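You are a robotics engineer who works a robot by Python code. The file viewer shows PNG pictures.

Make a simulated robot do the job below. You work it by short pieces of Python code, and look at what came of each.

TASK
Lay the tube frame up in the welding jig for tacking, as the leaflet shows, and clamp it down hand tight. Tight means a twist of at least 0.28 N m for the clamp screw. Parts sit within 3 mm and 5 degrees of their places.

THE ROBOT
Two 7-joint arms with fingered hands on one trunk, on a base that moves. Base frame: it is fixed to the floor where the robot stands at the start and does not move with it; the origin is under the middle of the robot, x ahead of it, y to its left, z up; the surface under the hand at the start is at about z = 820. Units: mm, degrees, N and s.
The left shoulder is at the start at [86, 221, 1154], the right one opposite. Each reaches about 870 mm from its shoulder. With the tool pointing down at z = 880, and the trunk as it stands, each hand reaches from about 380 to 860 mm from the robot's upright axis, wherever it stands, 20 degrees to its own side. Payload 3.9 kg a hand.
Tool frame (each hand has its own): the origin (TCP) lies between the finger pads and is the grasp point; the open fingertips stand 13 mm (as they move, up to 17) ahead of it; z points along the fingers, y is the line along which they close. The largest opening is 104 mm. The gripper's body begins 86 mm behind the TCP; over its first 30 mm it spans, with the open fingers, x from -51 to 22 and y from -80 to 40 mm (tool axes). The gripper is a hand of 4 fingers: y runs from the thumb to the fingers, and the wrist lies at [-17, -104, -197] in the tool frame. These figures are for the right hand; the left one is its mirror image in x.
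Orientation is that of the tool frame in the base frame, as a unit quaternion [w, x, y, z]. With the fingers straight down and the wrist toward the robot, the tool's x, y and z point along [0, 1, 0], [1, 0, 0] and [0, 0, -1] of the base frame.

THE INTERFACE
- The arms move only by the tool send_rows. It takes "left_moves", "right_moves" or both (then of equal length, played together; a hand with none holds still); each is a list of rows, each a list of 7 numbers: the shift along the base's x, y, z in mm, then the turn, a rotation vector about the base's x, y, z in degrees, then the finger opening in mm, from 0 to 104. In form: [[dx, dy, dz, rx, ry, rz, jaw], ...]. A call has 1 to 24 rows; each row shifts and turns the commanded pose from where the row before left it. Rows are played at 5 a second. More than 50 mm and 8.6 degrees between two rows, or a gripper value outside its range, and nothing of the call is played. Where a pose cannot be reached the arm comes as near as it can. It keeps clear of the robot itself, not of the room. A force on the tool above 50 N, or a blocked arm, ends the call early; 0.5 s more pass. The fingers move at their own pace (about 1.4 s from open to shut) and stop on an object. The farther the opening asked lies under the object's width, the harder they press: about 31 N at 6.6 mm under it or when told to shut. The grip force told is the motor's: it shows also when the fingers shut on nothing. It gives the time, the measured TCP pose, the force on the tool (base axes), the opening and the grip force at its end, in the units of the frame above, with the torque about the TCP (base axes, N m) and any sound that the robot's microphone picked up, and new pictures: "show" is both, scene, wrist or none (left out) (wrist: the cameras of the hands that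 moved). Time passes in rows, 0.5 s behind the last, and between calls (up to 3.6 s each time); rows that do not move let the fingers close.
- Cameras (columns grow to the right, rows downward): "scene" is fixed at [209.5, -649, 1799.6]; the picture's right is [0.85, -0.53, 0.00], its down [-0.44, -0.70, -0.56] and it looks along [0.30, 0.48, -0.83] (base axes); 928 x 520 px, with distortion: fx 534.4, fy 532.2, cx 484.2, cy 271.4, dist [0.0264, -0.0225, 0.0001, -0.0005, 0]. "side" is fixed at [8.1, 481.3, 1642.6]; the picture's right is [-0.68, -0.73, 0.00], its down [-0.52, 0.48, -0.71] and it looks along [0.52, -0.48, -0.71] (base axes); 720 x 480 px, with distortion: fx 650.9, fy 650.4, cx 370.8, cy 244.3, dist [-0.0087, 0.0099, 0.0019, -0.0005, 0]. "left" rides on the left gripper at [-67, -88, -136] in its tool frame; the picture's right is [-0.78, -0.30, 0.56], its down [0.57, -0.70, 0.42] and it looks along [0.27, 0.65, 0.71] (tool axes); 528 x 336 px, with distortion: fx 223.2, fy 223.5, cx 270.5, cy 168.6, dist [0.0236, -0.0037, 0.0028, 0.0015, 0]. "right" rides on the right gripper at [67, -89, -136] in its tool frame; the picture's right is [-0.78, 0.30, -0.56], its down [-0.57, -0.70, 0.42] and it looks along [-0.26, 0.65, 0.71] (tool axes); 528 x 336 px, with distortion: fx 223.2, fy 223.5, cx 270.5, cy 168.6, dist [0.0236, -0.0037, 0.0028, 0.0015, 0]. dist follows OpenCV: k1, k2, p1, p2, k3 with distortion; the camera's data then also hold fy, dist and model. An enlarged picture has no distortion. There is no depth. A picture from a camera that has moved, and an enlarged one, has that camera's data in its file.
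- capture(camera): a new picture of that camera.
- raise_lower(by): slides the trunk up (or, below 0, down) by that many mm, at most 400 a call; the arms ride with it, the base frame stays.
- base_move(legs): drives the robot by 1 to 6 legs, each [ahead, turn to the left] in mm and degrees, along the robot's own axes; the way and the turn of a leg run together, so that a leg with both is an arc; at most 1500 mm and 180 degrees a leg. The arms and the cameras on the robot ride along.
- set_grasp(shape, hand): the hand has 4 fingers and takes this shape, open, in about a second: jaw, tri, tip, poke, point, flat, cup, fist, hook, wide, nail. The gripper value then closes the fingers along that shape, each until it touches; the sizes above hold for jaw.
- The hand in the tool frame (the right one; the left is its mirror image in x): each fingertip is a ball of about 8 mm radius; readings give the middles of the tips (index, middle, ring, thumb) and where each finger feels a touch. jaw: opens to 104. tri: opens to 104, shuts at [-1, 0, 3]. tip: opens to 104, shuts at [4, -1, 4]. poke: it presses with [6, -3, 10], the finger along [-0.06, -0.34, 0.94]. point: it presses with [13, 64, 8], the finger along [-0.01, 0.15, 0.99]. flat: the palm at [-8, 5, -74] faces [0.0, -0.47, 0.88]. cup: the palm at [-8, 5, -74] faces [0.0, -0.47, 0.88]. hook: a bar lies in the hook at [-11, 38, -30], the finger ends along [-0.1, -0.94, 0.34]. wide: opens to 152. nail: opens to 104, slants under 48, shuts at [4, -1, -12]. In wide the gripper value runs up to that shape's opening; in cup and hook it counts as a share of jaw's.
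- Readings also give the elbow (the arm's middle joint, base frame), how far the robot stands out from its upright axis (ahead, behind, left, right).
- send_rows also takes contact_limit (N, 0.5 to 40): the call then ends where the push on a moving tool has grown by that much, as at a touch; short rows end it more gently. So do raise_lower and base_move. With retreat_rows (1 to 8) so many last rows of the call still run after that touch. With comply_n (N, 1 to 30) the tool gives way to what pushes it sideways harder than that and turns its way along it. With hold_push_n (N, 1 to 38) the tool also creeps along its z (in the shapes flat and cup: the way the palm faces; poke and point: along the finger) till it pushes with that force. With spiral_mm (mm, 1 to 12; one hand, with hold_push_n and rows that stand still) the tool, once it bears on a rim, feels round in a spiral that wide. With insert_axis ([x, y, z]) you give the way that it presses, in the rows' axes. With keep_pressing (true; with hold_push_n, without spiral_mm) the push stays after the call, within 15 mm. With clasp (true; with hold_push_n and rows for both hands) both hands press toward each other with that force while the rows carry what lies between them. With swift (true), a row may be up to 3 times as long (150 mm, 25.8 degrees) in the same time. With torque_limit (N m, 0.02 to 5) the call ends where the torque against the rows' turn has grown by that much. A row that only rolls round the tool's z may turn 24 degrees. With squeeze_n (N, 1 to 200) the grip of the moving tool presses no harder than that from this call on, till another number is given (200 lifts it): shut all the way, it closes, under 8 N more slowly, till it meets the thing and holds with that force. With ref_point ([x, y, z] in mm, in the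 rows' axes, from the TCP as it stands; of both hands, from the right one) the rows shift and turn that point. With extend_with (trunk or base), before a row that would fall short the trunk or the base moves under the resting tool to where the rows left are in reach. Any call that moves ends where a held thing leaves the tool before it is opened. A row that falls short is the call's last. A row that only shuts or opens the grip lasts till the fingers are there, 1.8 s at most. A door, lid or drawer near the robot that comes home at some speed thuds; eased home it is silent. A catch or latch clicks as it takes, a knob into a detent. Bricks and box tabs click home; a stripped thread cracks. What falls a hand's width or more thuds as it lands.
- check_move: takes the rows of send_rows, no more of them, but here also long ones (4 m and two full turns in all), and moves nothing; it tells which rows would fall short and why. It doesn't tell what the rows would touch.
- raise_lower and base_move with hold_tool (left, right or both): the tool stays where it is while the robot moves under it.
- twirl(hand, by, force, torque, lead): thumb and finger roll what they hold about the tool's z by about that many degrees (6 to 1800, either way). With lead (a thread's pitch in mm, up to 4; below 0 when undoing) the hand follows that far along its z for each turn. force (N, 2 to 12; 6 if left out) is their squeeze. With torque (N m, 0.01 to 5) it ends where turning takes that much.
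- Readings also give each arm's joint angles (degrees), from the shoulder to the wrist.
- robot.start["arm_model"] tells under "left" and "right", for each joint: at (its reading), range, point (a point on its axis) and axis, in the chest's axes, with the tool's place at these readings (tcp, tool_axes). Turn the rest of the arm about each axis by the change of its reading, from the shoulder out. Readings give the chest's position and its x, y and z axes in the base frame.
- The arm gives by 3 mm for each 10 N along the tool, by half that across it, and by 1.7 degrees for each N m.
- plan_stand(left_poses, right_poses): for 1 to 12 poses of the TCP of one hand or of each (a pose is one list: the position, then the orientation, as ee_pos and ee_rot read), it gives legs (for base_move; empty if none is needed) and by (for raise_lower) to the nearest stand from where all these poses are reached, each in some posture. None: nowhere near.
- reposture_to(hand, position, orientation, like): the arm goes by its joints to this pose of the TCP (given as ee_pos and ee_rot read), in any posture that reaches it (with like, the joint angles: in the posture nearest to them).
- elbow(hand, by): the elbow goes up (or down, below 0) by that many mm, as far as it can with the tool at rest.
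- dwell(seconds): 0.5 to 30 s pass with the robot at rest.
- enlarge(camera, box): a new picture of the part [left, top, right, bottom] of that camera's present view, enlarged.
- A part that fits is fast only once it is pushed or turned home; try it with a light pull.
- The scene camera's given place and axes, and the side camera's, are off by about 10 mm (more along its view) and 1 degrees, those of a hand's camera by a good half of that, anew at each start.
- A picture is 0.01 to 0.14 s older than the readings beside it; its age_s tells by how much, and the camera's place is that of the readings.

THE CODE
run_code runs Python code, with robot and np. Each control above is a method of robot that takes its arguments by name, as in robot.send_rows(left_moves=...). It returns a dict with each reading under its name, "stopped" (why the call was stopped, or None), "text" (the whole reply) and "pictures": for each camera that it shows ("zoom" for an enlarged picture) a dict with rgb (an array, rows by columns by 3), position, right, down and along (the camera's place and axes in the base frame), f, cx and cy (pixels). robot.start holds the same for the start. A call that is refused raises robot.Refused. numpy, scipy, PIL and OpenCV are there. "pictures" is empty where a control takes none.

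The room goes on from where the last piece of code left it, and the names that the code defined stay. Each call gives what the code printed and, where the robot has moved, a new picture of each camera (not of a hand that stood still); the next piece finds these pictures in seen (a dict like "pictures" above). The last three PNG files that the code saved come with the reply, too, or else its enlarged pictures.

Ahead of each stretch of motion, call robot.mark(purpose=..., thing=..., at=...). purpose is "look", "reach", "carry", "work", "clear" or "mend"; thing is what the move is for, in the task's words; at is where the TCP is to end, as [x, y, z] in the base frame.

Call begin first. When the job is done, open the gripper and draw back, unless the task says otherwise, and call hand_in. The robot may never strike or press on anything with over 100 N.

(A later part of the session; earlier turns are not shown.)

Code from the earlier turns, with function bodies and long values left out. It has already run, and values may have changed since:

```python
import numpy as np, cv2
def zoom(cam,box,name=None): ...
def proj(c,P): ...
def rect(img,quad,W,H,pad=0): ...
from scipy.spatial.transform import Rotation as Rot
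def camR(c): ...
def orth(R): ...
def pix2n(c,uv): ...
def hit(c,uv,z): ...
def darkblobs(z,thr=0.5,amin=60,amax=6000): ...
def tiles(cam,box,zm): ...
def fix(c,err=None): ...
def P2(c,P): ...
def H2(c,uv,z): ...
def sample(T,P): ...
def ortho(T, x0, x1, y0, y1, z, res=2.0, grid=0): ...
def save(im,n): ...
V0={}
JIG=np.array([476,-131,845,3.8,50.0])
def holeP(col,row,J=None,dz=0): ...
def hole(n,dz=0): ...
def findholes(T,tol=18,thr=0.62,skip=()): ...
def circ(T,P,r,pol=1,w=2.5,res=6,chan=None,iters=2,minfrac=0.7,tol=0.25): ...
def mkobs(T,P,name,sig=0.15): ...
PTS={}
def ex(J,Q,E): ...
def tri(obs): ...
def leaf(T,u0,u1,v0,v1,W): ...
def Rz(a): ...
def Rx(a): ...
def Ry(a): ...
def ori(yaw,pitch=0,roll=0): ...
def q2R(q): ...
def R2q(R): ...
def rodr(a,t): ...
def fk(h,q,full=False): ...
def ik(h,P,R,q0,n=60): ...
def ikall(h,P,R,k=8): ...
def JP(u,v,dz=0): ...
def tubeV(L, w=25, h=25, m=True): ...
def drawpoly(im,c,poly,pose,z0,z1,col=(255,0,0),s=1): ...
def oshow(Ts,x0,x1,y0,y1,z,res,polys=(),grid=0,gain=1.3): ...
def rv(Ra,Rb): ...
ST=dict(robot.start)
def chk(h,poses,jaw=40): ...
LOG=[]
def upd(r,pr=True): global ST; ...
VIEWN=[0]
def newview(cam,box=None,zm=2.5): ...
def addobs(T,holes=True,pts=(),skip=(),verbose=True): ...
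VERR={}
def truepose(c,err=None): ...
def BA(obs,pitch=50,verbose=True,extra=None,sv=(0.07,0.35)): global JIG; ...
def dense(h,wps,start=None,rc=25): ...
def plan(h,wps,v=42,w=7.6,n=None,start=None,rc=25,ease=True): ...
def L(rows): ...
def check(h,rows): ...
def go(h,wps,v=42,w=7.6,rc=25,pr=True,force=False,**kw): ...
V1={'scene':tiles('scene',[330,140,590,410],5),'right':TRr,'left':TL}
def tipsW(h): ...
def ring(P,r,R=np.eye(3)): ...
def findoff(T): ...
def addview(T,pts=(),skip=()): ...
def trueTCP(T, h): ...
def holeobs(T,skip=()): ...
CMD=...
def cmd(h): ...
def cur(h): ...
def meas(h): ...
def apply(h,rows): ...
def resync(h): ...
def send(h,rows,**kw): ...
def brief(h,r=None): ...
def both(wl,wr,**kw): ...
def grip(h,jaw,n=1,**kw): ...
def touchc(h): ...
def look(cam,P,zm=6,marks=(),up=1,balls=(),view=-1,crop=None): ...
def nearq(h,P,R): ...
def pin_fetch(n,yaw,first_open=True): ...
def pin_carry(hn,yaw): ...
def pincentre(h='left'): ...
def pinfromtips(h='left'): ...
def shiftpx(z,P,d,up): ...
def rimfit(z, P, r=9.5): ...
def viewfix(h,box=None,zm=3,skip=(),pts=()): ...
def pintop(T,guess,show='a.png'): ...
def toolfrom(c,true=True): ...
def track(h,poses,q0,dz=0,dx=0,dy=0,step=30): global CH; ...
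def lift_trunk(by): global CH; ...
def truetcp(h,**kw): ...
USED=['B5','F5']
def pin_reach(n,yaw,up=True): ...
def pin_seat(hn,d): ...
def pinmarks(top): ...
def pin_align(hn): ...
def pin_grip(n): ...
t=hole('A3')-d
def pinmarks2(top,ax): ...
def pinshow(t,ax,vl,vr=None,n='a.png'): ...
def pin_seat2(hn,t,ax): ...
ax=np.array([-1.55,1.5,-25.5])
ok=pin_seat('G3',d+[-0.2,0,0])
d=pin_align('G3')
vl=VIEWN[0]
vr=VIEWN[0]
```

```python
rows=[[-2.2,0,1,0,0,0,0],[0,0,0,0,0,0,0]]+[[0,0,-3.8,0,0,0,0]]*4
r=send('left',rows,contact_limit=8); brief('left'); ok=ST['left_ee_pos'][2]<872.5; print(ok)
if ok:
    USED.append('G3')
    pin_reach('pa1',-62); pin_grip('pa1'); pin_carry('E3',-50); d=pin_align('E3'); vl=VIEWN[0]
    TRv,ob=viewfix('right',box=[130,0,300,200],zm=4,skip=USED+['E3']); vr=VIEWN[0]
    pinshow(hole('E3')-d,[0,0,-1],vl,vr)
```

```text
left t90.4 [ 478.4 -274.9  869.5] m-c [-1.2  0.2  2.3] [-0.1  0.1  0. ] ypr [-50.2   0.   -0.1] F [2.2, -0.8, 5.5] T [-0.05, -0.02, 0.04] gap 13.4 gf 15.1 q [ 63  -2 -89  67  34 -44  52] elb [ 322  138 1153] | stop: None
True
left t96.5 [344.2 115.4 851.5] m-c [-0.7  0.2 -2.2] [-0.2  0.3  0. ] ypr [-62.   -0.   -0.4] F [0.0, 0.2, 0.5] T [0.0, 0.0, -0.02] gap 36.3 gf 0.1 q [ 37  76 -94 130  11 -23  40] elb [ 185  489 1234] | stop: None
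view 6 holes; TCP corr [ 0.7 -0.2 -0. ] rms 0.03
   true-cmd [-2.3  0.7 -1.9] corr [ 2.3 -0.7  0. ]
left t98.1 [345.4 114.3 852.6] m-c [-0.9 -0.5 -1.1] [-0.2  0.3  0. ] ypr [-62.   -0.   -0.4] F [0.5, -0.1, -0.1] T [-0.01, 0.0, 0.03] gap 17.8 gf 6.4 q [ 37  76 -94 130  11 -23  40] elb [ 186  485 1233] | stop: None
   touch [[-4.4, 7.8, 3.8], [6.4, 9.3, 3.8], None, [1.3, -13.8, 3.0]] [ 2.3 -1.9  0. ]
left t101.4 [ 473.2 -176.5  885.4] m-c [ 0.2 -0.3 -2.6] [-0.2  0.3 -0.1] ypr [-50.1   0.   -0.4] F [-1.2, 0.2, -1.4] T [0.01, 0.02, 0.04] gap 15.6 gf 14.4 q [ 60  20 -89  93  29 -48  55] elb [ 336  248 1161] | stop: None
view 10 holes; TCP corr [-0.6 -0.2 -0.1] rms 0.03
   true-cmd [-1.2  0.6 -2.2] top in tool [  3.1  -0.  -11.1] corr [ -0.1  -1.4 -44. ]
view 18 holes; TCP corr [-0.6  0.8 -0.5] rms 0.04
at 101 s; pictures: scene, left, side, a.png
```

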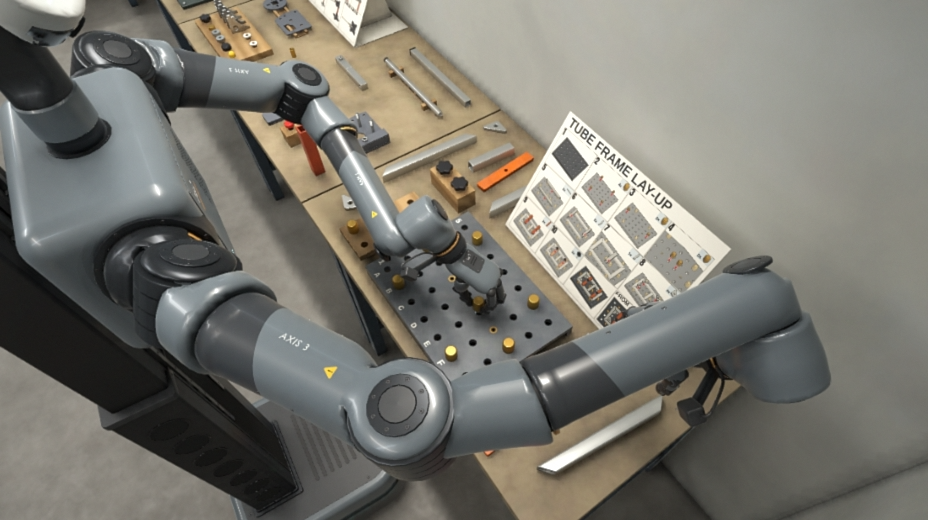

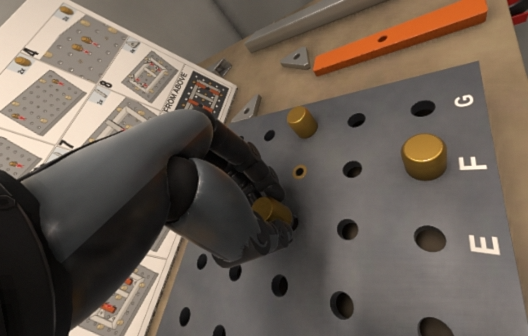

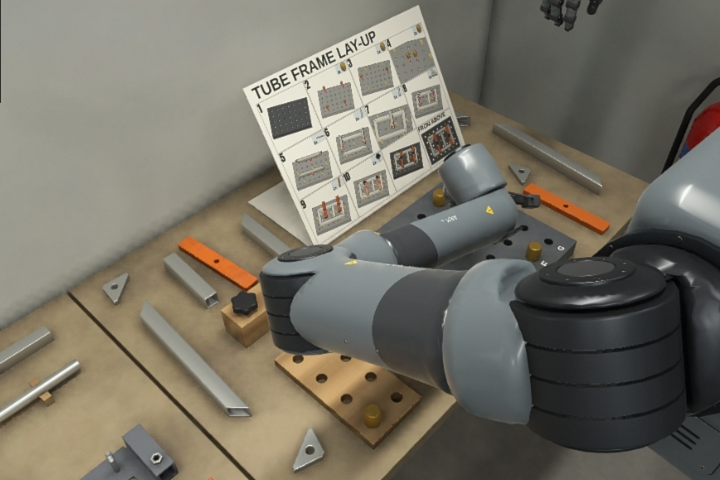

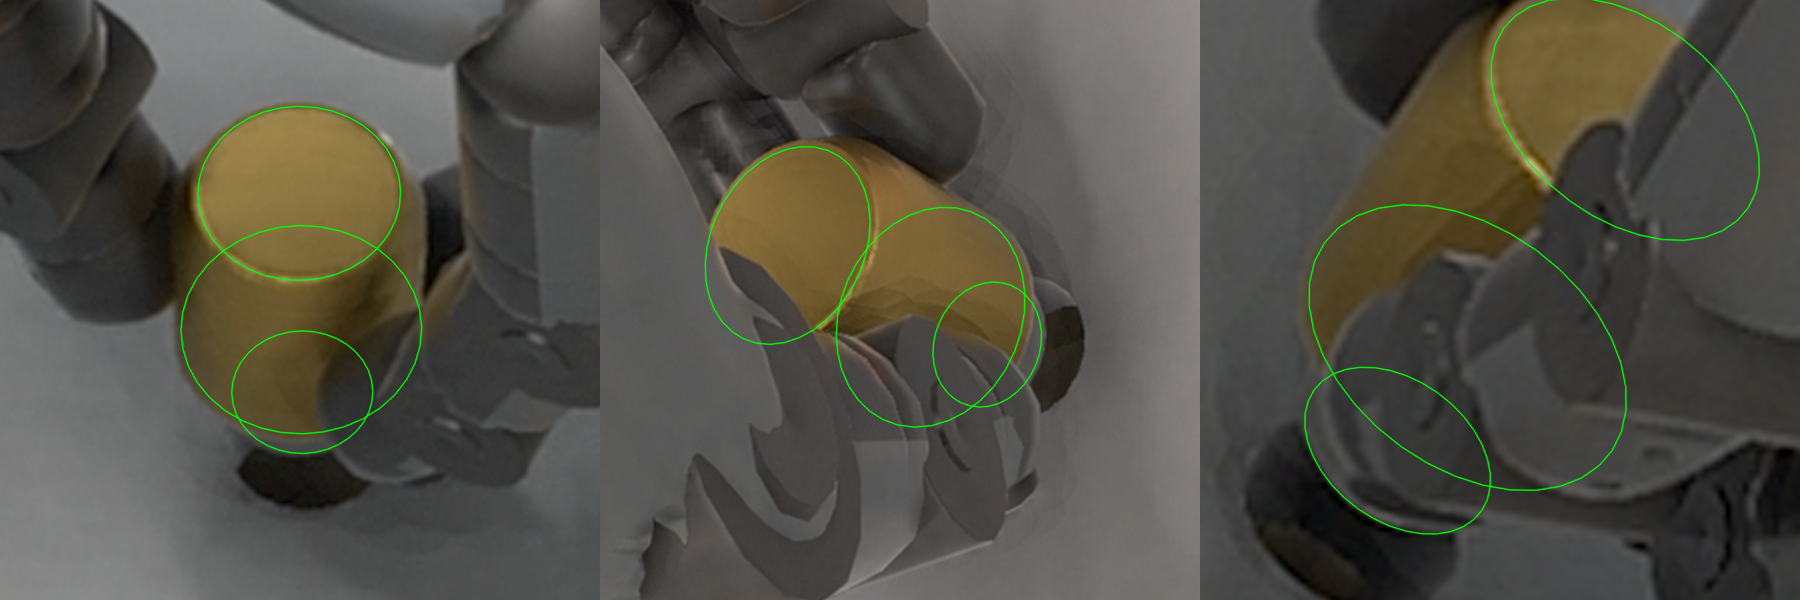

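```python
ok=pin_seat('E3',d+[0.4,0.1,0]); print(ok)
print(nearq('left',PTS['pb1']-[0,0,9],ori(-78)))
if ok:
    pin_reach('pb1',-78); pin_grip('pb1'); pin_carry('D3',-35); d=pin_align('D3'); vl=VIEWN[0]
    TRv,ob=viewfix('right',box=[130,0,300,200],zm=4,skip=USED+['D3']); vr=VIEWN[0]
    pinshow(hole('D3')-d,[0,0,-1],vl,vr)
```

```text
left t102.9 [ 473.1 -178.2  866.4] m-c [-0.2 -0.7 -0.4] [-0.3  0.2 -0.1] ypr [-50.1  -0.1  -0.4] F [-0.1, 0.2, 1.3] T [-0.04, -0.01, -0.02] gap 15.6 gf 14.9 q [ 58  18 -90  90  28 -46  55] elb [ 331  241 1151] | stop: None
True
(array([  56,   82, -109,  131,   50,  -12,   -4]), np.float64(0.0), 13)
left t107.4 [340.5 164.9 854.3] m-c [-0.5 -0.6  0.6] [-0.3  0.4 -0.1] ypr [-78.1  -0.2  -0.5] F [0.4, 0.4, 0.5] T [-0.06, 0.03, 0.02] gap 36.3 gf 0.0 q [  60   82 -114  131   46  -10    1] elb [ 208  484 1297] | stop: None
view: few holes 0
   true-cmd [-1.4 -0.8  0.4] corr [1.4 0.8 0. ]
left t108.9 [339.3 164.8 854.4] m-c [-1.7 -0.7  0.7] [-0.2  0.4 -0.1] ypr [-78.1  -0.1  -0.5] F [0.0, 0.6, -0.3] T [-0.05, 0.01, 0.0] gap 17.2 gf 8.7 q [  60   82 -114  131   46  -10    1] elb [ 206  484 1298] | stop: None
   touch [[-4.0, 7.6, 4.1], [8.3, 9.6, 3.5], None, [0.8, -12.2, 2.8]] [ 3.7 -1.   0. ]
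left t112.1 [ 470.  -124.8  888.4] m-c [0.4 1.8 0.4] [ 0.1  0.2 -0.1] ypr [-35.1   0.2  -0. ] F [0.3, -0.3, -1.1] T [0.01, 0.01, -0.02] gap 15.8 gf 15.2 q [ 55  26 -88 102  19 -58  70] elb [ 325  286 1149] | stop: None
view 11 holes; TCP corr [ 0.7  0.3 -0.5] rms 0.03
   true-cmd [-1.4  1.1  0. ] top in tool [ 4.4  1.  -9.1] corr [ -1.3  -2.6 -44.3]
view 19 holes; TCP corr [-0.8  0.6 -0.5] rms 0.05
at 112 s; pictures: scene, left, side, a.png
```

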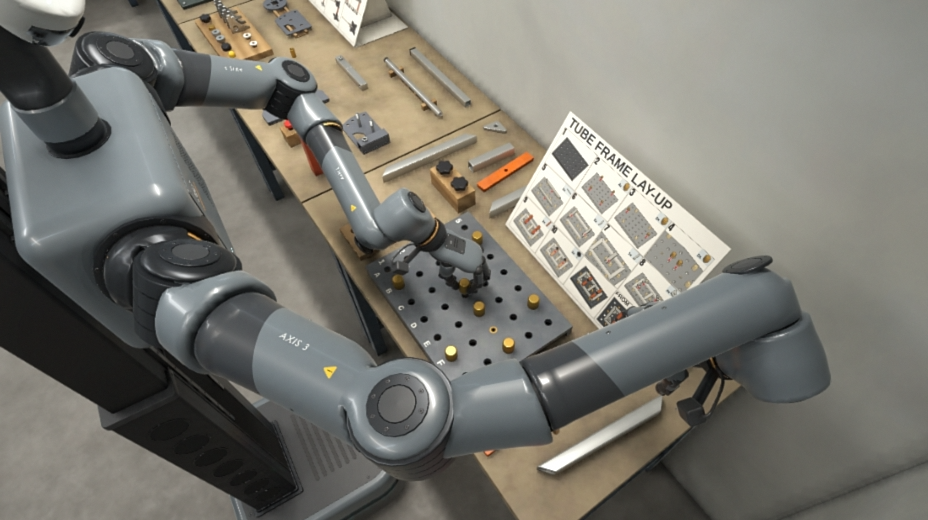

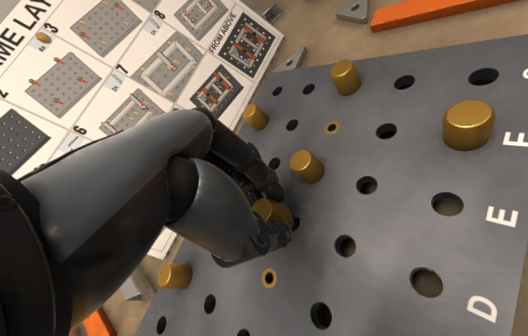

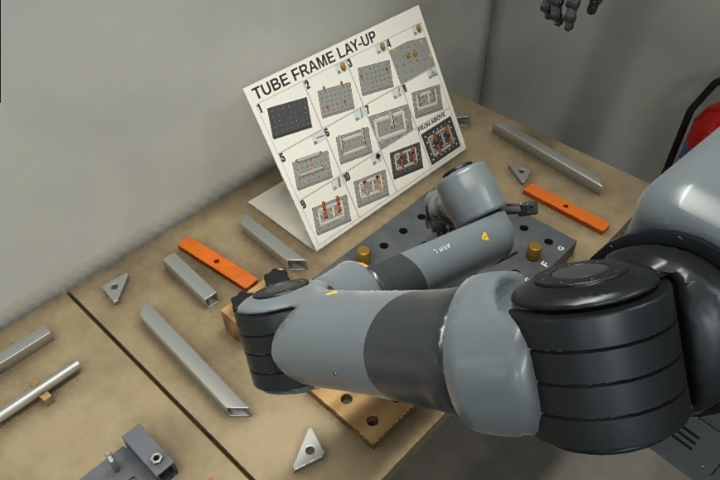

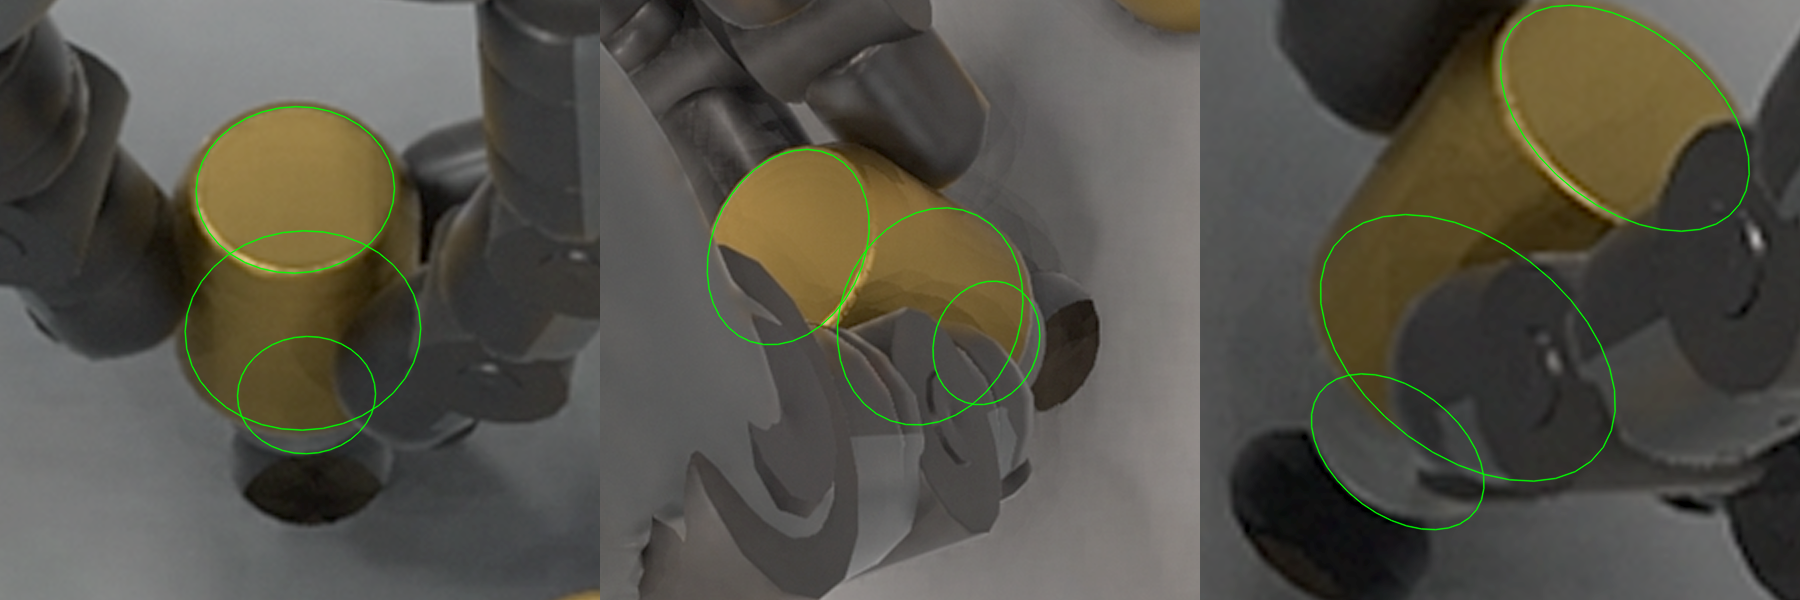

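```python
ok=pin_seat('D3',d+[0.5,0,0]); print(ok)
ZB=JIG[2]-32; print(JIG,ZB,{n:np.round(PTS[n],1) for n in PTS if n[0]!='p'})
a=oshow([V0['scene'],V1['side'],V0['left']],450,770,260,330,ZB+25,4,grid=10)
b=oshow([V0['scene'],V0['side'],V1['right']],390,710,-540,-470,ZB+25,4,grid=10)
save(np.hstack(a+b),'a.png')
```

```text
left t113.7 [ 470.7 -128.9  870.5] m-c [1.9 0.3 4. ] [-0.1 -0.   0. ] ypr [-35.   -0.1  -0.1] F [-0.1, 2.6, 5.5] T [0.02, -0.08, 0.03] gap 15.7 gf 14.8 q [ 53  24 -89  98  17 -57  71] elb [ 319  278 1139] | stop: None
True
[ 470.23200263 -125.08100964  852.8495254     4.38041965   50.00043139] 820.849525396035 {'gl_far': array([812.9, 308.8, 830.6]), 'gl_near': array([369.5, 254.4, 830.6]), 'gr_far': array([ 618. , -338.4,  830.6]), 'gr_near': array([ 549.1, -427.8,  830.6]), 'sl': array([746.9, 153.7, 832.3]), 'sr': array([ 427.1, -403.4,  832.3])}
at 114 s; pictures: scene, left, side, a.png
```

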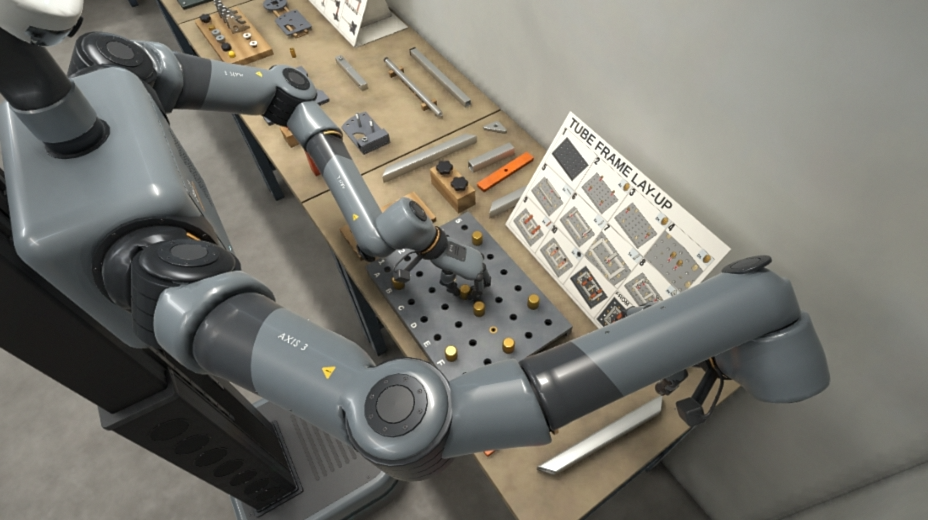

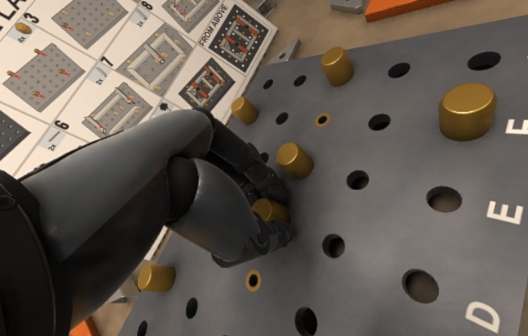

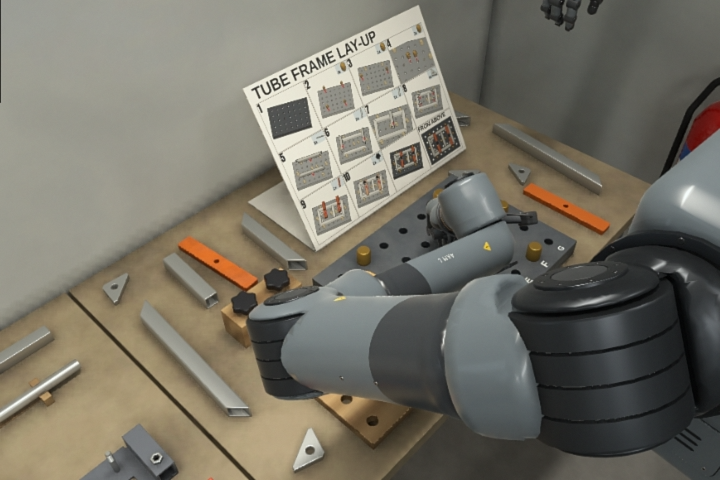

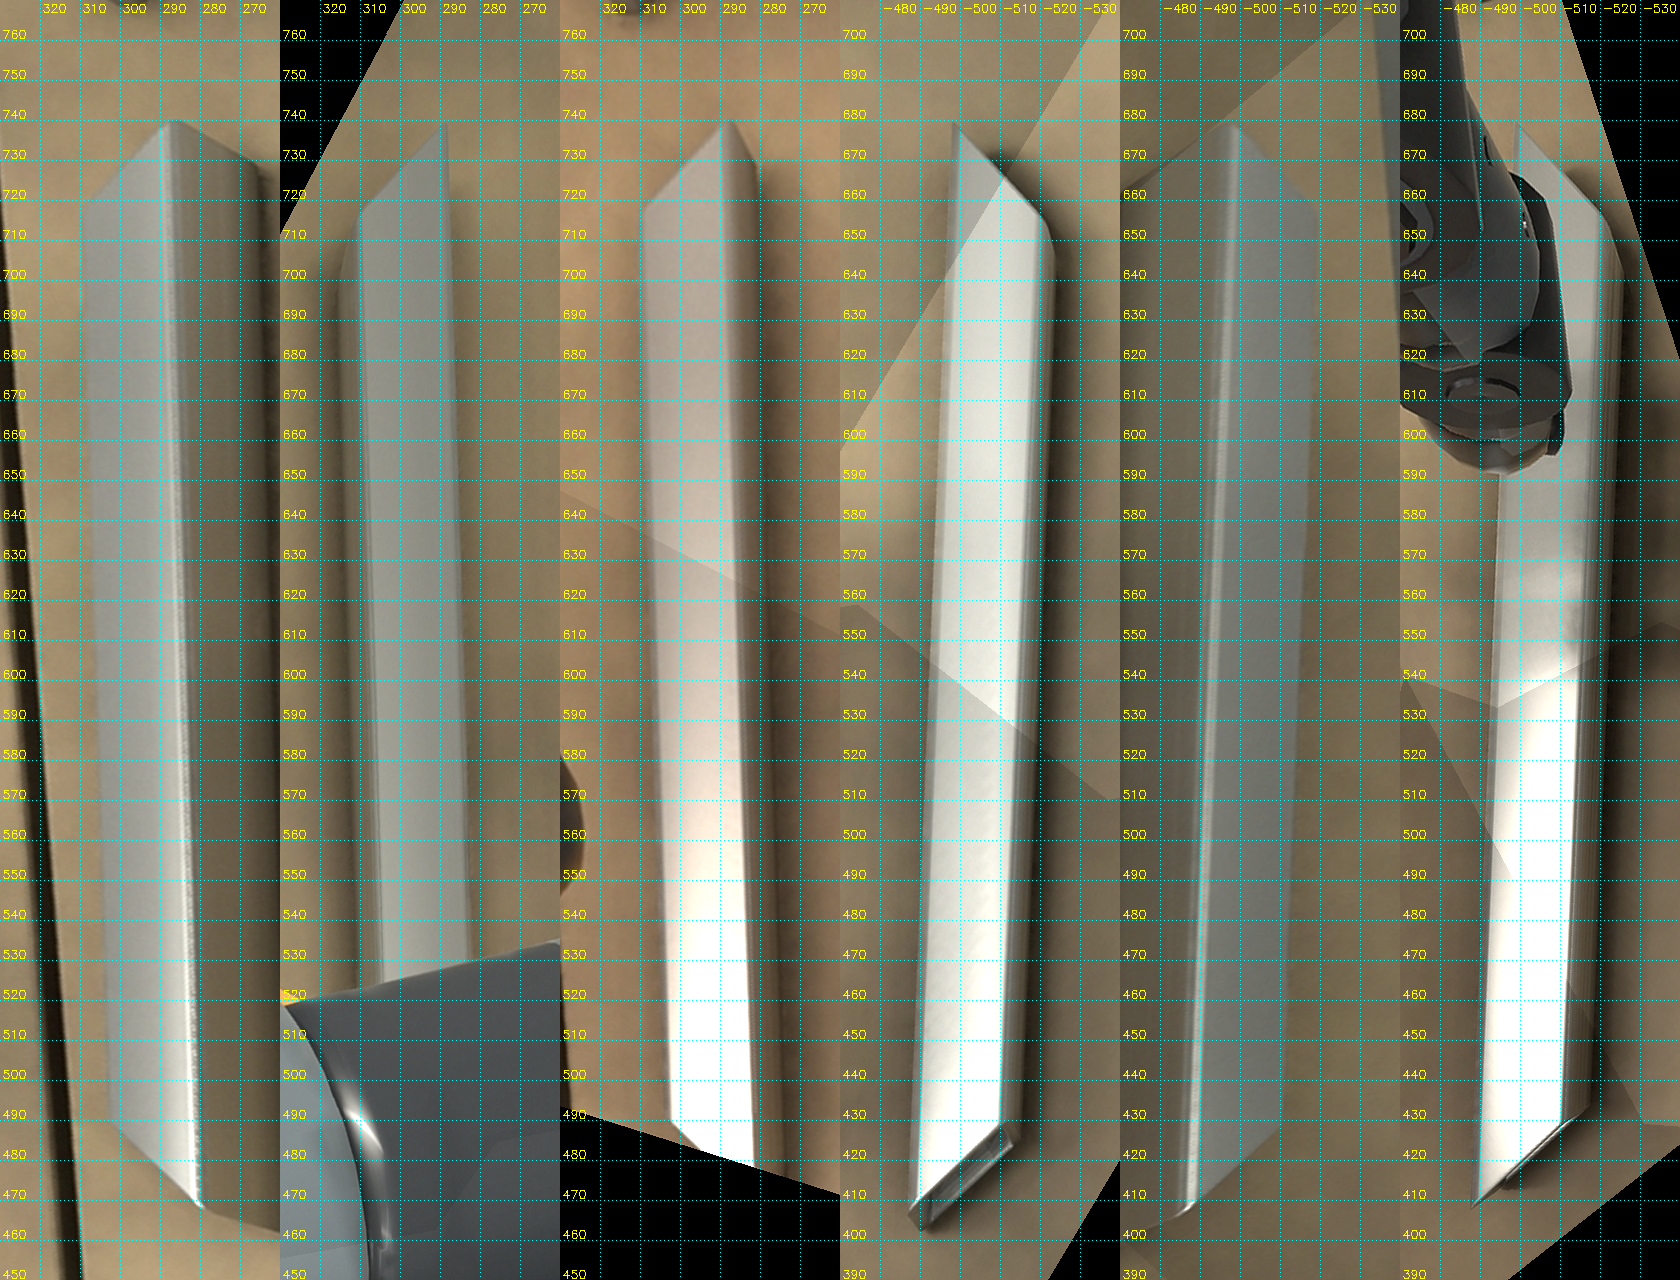

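```python
TUBE={'longL':np.array([603.8,295.5,1.7]),'longR':np.array([543.8,-505.0,-2.4])}
ya=JIG[3]
q0=ST['left_joint angles']; p,R=cmd('left')
seq=[(p,R),(p+[0,0,60],R),([604,295,910],ori(91.7)),([604,295,837],ori(91.7)),([604,295,930],ori(91.7)),(JP(-75,0,80),ori(ya)),(JP(-75,0,16),ori(ya))]
for dz in (150,80,0):
    print(dz); [print('  ',o) for o in track('left',seq,q0,dz)]
print(chk('left',seq[1:])['text'])
q0=ST['right_joint angles']; p,R=cmd('right')
seq=[(p-[0,0,150],R),([544,-505,837],ori(87.6)),([544,-505,930],ori(87.6)),(JP(75,0,80),ori(ya)),(JP(75,0,16),ori(ya))]
for dz in (150,80,0):
    print(dz); [print('  ',o) for o in track('right',seq,q0,dz)]
print(chk('right',seq[1:3])['text'])
```

```text
150
   [ 50  23 -86  97  16 -57  68] e0 m46 w99 elb[ 310  277 1128]
   [ 53  26 -81 105  21 -65  65] e0 m39 w41 elb[ 319  285 1144]
   [ 62  49 -84  85  56 -96 145] e0 m19 w18 elb[ 320  378 1232]
   [ 49  38 -72  71  41 -94 140] e0 m21 w21 elb[ 302  348 1158]
   [ 66  52 -87  87  60 -96 146] e0 m19 w16 elb[ 323  382 1253]
   [  78   15 -102  112   35  -90  128] e0 m25 w18 elb[ 370  202 1236]
   [  62   13 -102  102   22  -90  121] e0 m25 w26 elb[ 337  212 1158]
80
   [ 57  27 -84 107  23 -64  68] e0 m37 w99 elb[ 331  287 1093]
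   [ 62  30 -79 113  30 -70  67] e0 m31 w33 elb[ 344  291 1121]
   [ 79  56 -97  93  71 -94 148] e0 m21 w20 elb[ 329  384 1243]
   [ 64  49 -87  84  58 -94 146] e0 m21 w22 elb[ 323  376 1168]
   [  84   57 -100   95   74  -94  148] e0 m21 w19 elb[ 328  383 1262]
   [  93   19 -100  120   49  -88  132] e0 m24 w19 elb[ 380  195 1252]
   [  80   16 -103  113   37  -90  129] e0 m25 w26 elb[ 373  200 1177]
0
   [ 65  31 -79 115  34 -70  68] e0 m29 w99 elb[ 352  293 1061]
   [ 73  34 -76 119  43 -73  69] e0 m25 w26 elb[ 365  294 1106]
   [  97   60 -108   98   83  -93  147] e0 m22 w18 elb[ 322  378 1238]
   [  83   56 -101   94   73  -92  149] e0 m23 w23 elb[ 330  381 1176]
   [ 100   60 -110   98   85  -93  146] e0 m22 w21 elb[ 318  376 1253]
   [109  25 -96 125  65 -84 132] e0 m19 w14 elb[ 365  195 1263]
   [  97   20 -100  121   53  -87  133] e0 m23 w20 elb[ 379  193 1193]
every row is in reach
left fingertips at the last pose, as now bent (base frame): [[407.0, -138.0, 865.0], [409.0, -119.0, 866.0], [389.0, -101.0, 933.0], [377.0, -132.0, 866.0]]
150
   [  48   69  -46   50  119  -91 -101] e0 m24 w99 elb[ 245 -459 1256]
   [  49   45  -27   17   91  -91 -120] e33 m15 w-17 elb[ 300 -382 1193]
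   [  62   46  -36    3   96  -97 -123] e0 m1 w-21 elb[ 331 -367 1247]
   [ 170   -7   11    2  164 -115 -172] e1462 m0 w-1728 elb[  91  -23 1557]
   [ 170   -3  -17    2  164 -115 -172] e1453 m0 w-1454 elb[  92  -29 1562]
80
   [ 53  76 -48  56 124 -94 -96] e0 m21 w99 elb[ 234 -470 1222]
   [  51   52  -40   24  106  -93 -115] e0 m22 w23 elb[ 293 -406 1149]
   [  49   70  -45   50  119  -93 -100] e0 m22 w23 elb[ 244 -461 1192]
   [ 37  55 -55 123  27 -75  67] e0 m21 w19 elb[ 241 -429 1103]
   [ 33  53 -60 117  20 -68  69] e0 m27 w23 elb[ 230 -421 1080]
0
   [ 65  81 -56  57 129 -99 -92] e0 m16 w99 elb[ 232 -471 1184]
   [  49   69  -47   48  119  -92 -102] e0 m23 w19 elb[ 248 -458 1108]
   [ 56  77 -50  55 125 -96 -95] e0 m19 w20 elb[ 235 -471 1155]
   [ 49  63 -55 129  41 -79  70] e0 m15 w14 elb[ 262 -442 1087]
   [ 44  61 -61 125  32 -73  72] e0 m19 w16 elb[ 253 -439 1060]
right hand would fall short: row 1, 2 (row 1: the arm is stretched; short by 63.0 mm and 0.0 degrees; another posture of the arm reaches the last pose; with extend_with the robot looks for a place from which the rows are in reach)
right fingertips at the last pose, as now bent (base frame): [[534.0, -467.0, 926.0], [555.0, -468.0, 926.0], [577.0, -469.0, 930.0], [541.0, -543.0, 927.0]]
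at 114 s; pictures: scene, side
```

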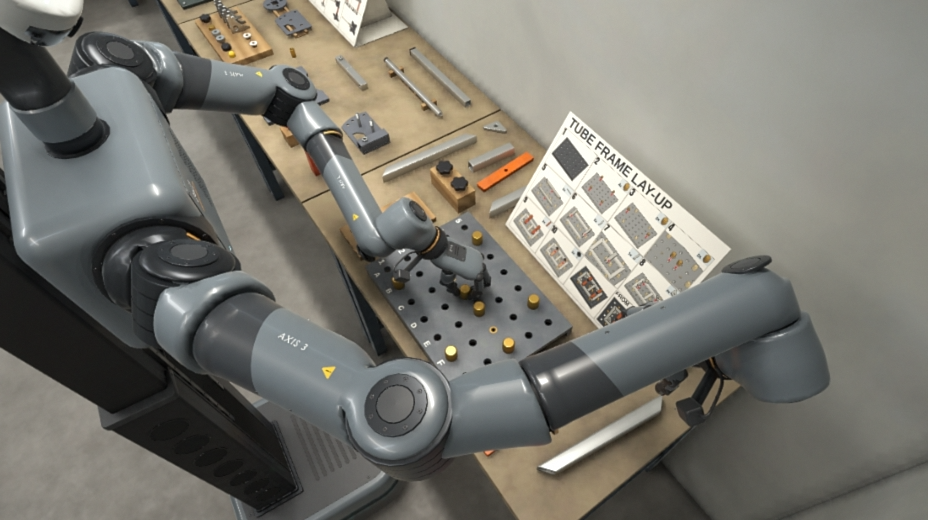

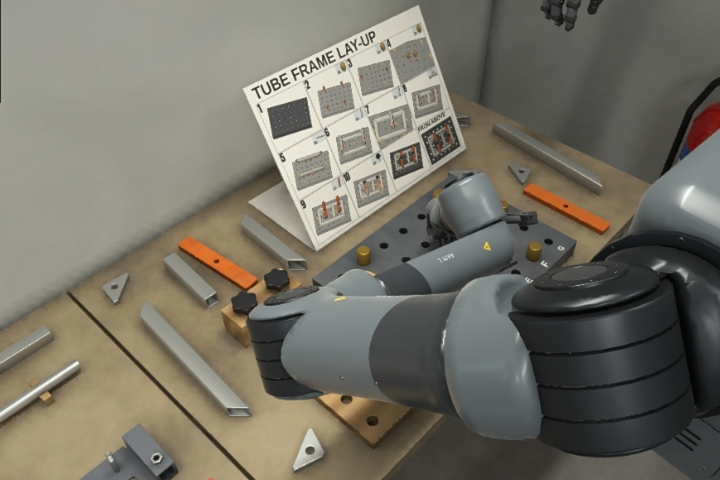

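```python
p,R=cmd('left')
robot.mark(purpose='clear',thing='locating pin',at=[p[0],p[1],p[2]+40]); send('left',[[0,0,0,0,0,0,34]])
Rn=ori(91.7); g=np.array([603.8,295.5,838.5])-Rn@[1.0,0,0]
robot.mark(purpose='reach',thing='long tube',at=g.tolist())
go('left',[([p[0],p[1],935],R,34),([g[0],g[1],945],Rn,48),(g,Rn,48)],rc=30,v=45,w=8.3)
```

```text
left t120.3 [604.3 294.  839.7] m-c [-0.5 -1.5  1.2] [-0.  -0.1  0.1] ypr [91.8  0.  -0.1] F [0.2, 0.3, 0.2] T [0.0, -0.02, -0.02] gap 46.9 gf 0.1 q [ 42  33 -58  68  28 -98 133] elb [ 285  334 1123] | stop: None
at 120 s; pictures: scene, left, side
```

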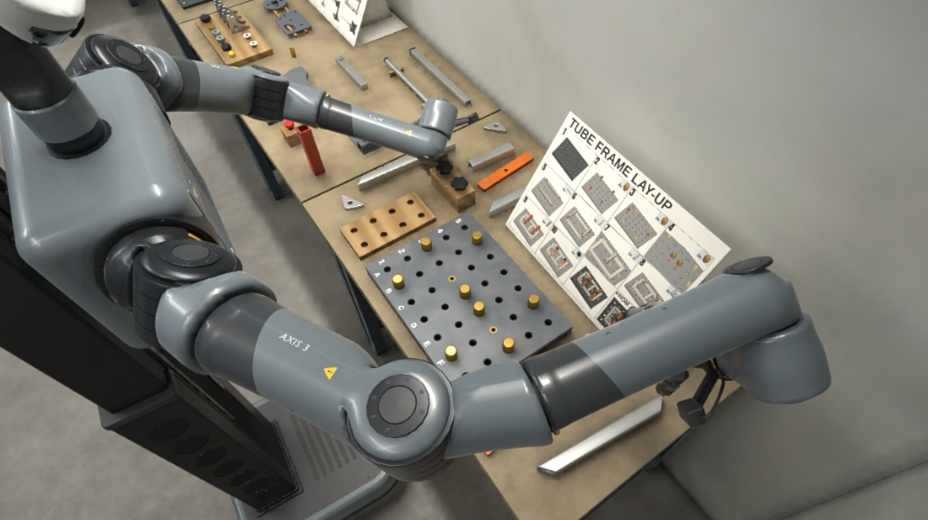

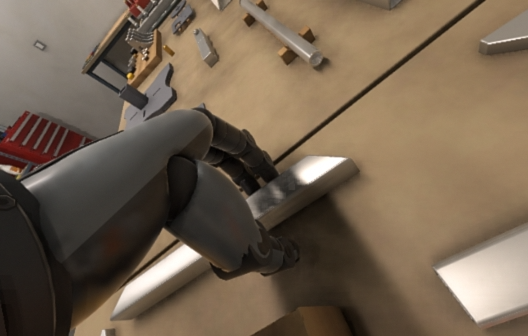

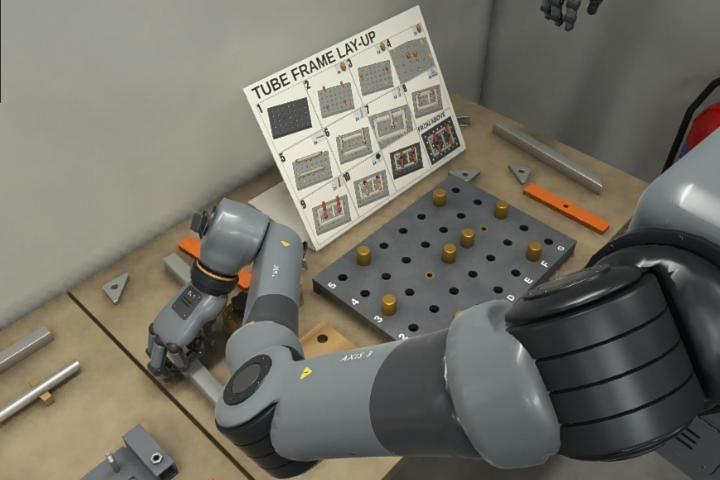

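```python
for l in LOG[-3:]: print(l['text'][:420].replace('\n',' | ')); print([k for k in l if 'sound' in k or 'hear' in k], l['text'][-300:].replace('\n',' | '))
V2={'scene':tiles('scene',[280,90,540,260],5),'side':tiles('side',[80,200,360,480],4.5)}
a=oshow([V0['scene'],V2['scene'],V2['side']],320,860,60,460,ZB+25,1.6,grid=50)
save(np.hstack(a),'a.png')
```

```text
time_s: 113.7 | left_ee_pos: [470.7, -128.9, 870.5] | left_ee_rot: [0.001, 0.887, 0.462, 0.0] | left_ft_force: [-0.1, 2.6, 5.5] | left_wrist_torque: [0.02, -0.08, 0.03] | left_finger_gap: 15.7 | left_grasp_force: 14.8 | left_shape: tri | left_fingertips: [[-8.2, 11.0, 4.1], [10.7, 15.2, 3.4], [29.5, -4.6, -63.8], [0.8, -18.3, 2.9]] | left_touch: [[-3.8, 7.0, 3.0], [9.2, 9.7, 3.0], -, [1.2, -12.0, 3.5]] | left_joint angles: [53.3, 24.3, 
[] ints allow a turn about the tool's z of: [40.0, -90.0] | trunk travel left (down, up): [-749.0, 191.0] | robot x, y, heading: [0.5, 1.9, -0.1] | stands out: [595.0, 235.0, 342.0, 650.0] | chest position: [-0.2, 1.3, 1296.8] | chest axes: [[1.0, 0.0003, 0.0007], [-0.0003, 1.0, -0.0007], [-0.0007, 0.0007, 1.0]]
time_s: 115.6 | left_ee_pos: [469.5, -130.6, 868.9] | left_ee_rot: [-0.001, 0.887, 0.461, -0.001] | left_ft_force: [0.4, -0.2, 0.3] | left_mean force: [-0.77, 0.92, 0.75] | left_wrist_torque: [0.02, -0.03, -0.02] | left_finger_gap: 34.5 | left_grasp_force: 0.1 | left_shape: tri | left_fingertips: [[-8.8, 24.0, 4.6], [11.5, 25.8, 4.2], [30.4, -7.6, -53.3], [-0.4, -26.0, 3.3]] | left_joint angles: [53.3, 24.3, -88.8, 97.9, 17.5, -56.5, 70
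[] nts allow a turn about the tool's z of: [40.0, -90.0] | trunk travel left (down, up): [-749.0, 191.0] | robot x, y, heading: [0.5, 1.9, -0.1] | stands out: [596.0, 235.0, 341.0, 651.0] | chest position: [-0.0, -1.4, 1296.2] | chest axes: [[1.0, -0.0002, -0.0002], [0.0002, 1.0, 0.0002], [0.0002, -0.0002, 1.0]]
time_s: 120.3 | left_ee_pos: [604.3, 294.0, 839.7] | left_ee_rot: [0.001, -0.016, 1.0, 0.0] | left_ft_force: [0.2, 0.3, 0.2] | left_wrist_torque: [0.0, -0.02, -0.02] | left_finger_gap: 46.9 | left_grasp_force: 0.1 | left_shape: tri | left_fingertips: [[-9.7, 31.2, 4.0], [10.8, 32.2, 3.8], [30.4, -7.6, -53.3], [0.1, -32.2, 2.6]] | left_joint angles: [41.5, 33.0, -57.9, 68.5, 28.1, -98.2, 132.7] | left_elbow: [284.7, 334.1, 1123.2] | right_
[] eft joints allow a turn about the tool's z of: [120.0, -40.0] | trunk travel left (down, up): [-749.0, 191.0] | robot x, y, heading: [0.5, 1.9, -0.1] | stands out: [693.0, 235.0, 411.0, 651.0] | chest position: [0.1, -1.4, 1296.2] | chest axes: [[1.0, 0.0, -0.0002], [0.0, 1.0, 0.0002], [0.0002, -0.0002, 1.0]]
at 120 s; pictures: a.png
```

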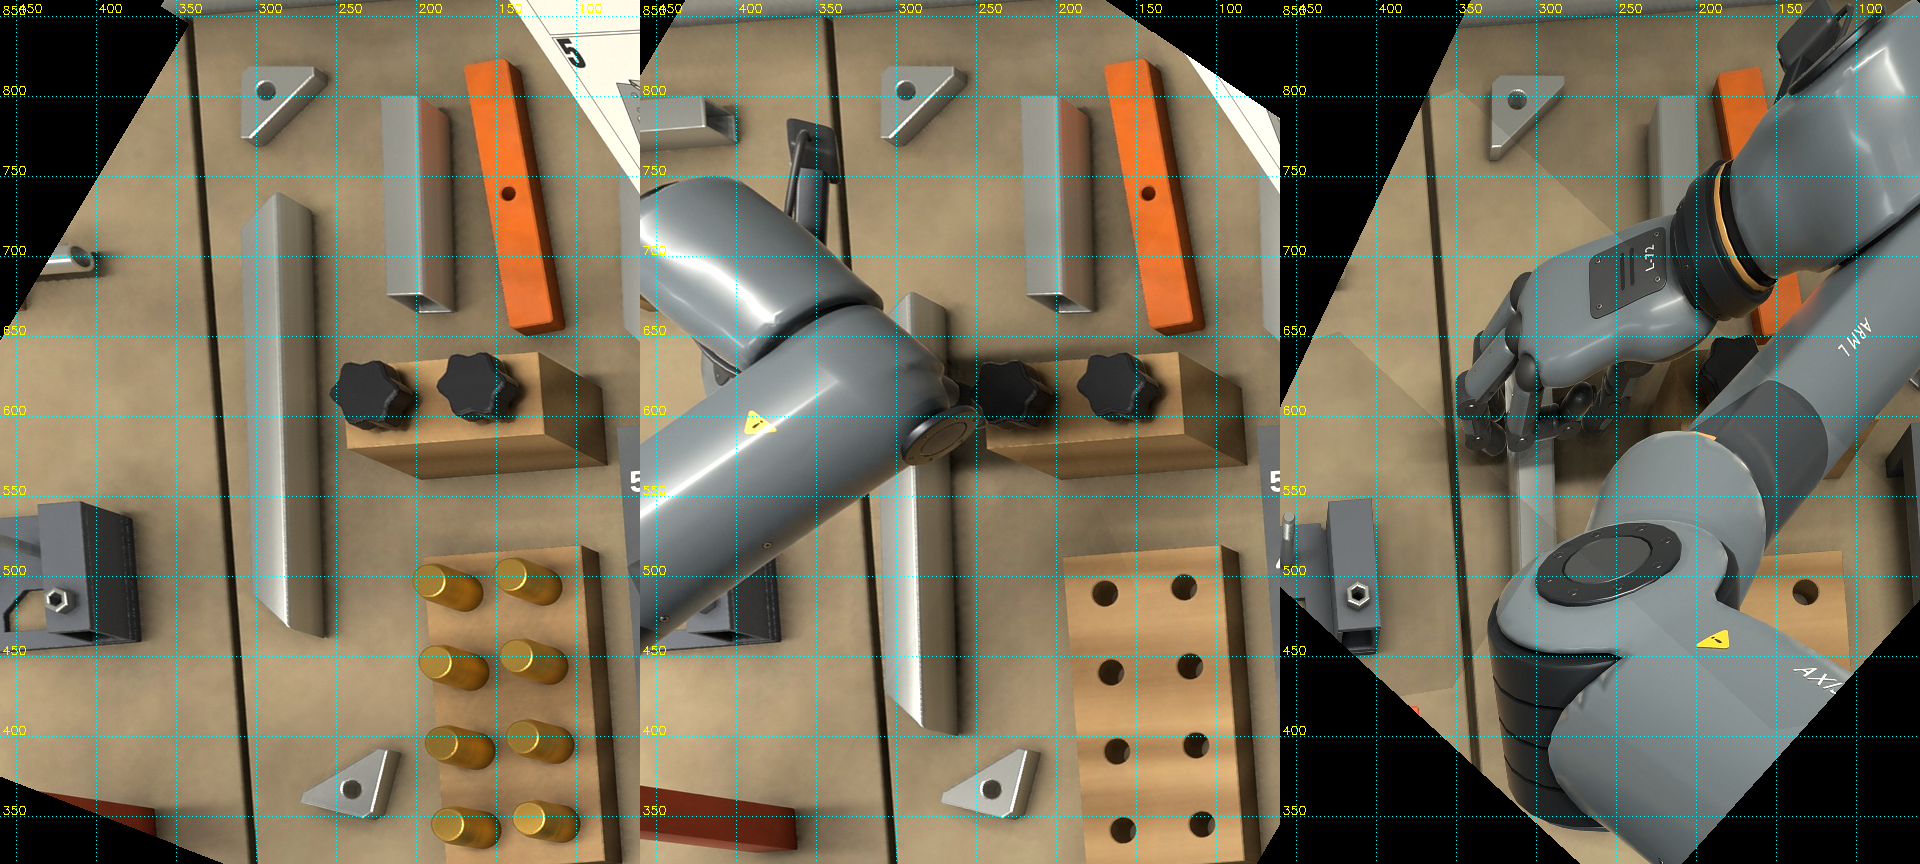

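```python
def tubepoly(Lo,m=True,w=25.):
    # x along, +y = outer side
    return np.array([[-Lo/2,w/2],[Lo/2,w/2],[Lo/2-(w if m else 0),-w/2],[-Lo/2+(w if m else 0),-w/2]])
def flatpoly(Lo,m=True):
    return np.array([[-Lo/2+(2.5 if m else 0),10],[Lo/2-(2.5 if m else 0),10],[Lo/2-(22.5 if m else 0),-10],[-Lo/2+(22.5 if m else 0),-10]])
TLv=newview('left',[60,100,400,336],3); VERR[('left',TLv[0]['view'])]=np.zeros(6)
pose=np.array([603.8-61.8,295.5-1.0,181.7])
a=oshow([V2['scene'],V2['side'],TLv],390,700,255,335,ZB+25,4,polys=[(flatpoly(274),pose)],grid=0)
b=oshow([V0['scene']],390+62,700+62,255,335,ZB+25,4,polys=[(flatpoly(274),np.array([603.8,295.5,181.7]))],grid=0)
save(np.hstack(a+b),'a.png')
```

```text
at 120 s; pictures: a.png
```

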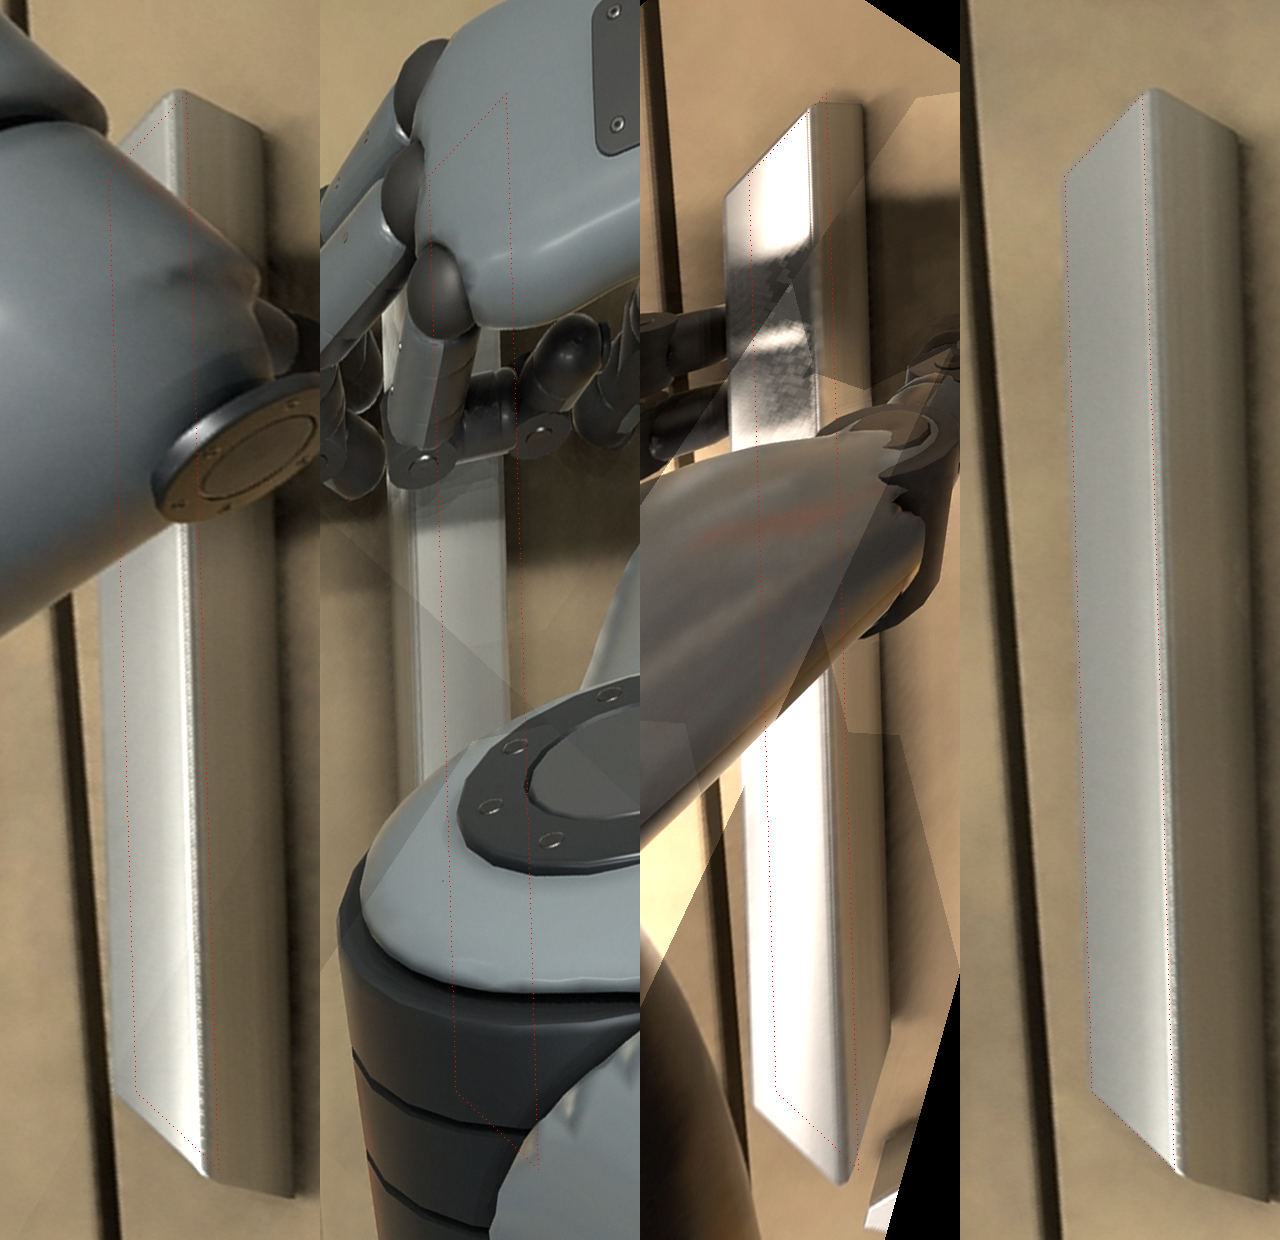

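```python
g=np.array([541.6,299.0,838.0])-Rn@[1.0,0,0]+[0.3,1.0,-0.5]
robot.mark(purpose='reach',thing='long tube',at=g.tolist())
go('left',[(g,Rn,44)],v=30)
V2={'scene':tiles('scene',[340,130,470,200],6)}
pose=np.array([541.7,299.0,181.6])
a=oshow([V2['scene']],390,700,255,335,ZB+25,3,polys=[(flatpoly(274),pose)],grid=0); save(a[0],'a.png')
grip('left',0,n=2,squeeze_n=28); print(ST['left_touch'],ST['left_fingertips'])
```

```text
left t121.5 [543.8 298.4 838.3] m-c [ 0.9 -1.6  0.8] [ 0.  -0.2  0.1] ypr [91.8  0.  -0.2] F [0.0, 0.1, 0.0] T [-0.02, -0.01, 0.0] gap 43.9 gf 0.0 q [  32   41  -56   87   26 -103  138] elb [ 243  380 1112] | stop: None
left t123.4 [544.1 298.2 838.1] m-c [ 1.2 -1.8  0.6] [ 0.  -0.2  0.1] ypr [91.8  0.  -0.2] F [1.0, -0.7, -1.0] T [0.02, 0.01, 0.02] gap 16.4 gf 28.0 q [  32   41  -56   87   26 -104  138] elb [ 239  376 1115] | stop: None
[[-7.9, 11.0, 4.2], [10.8, 10.7, 2.9], None, [0.6, -14.0, 2.8]] [[-8.4, 16.1, 3.4], [11.3, 15.4, 3.1], [29.8, -6.8, -60.8], [0.9, -19.3, 3.3]]
at 123 s; pictures: scene, left, side, a.png
```

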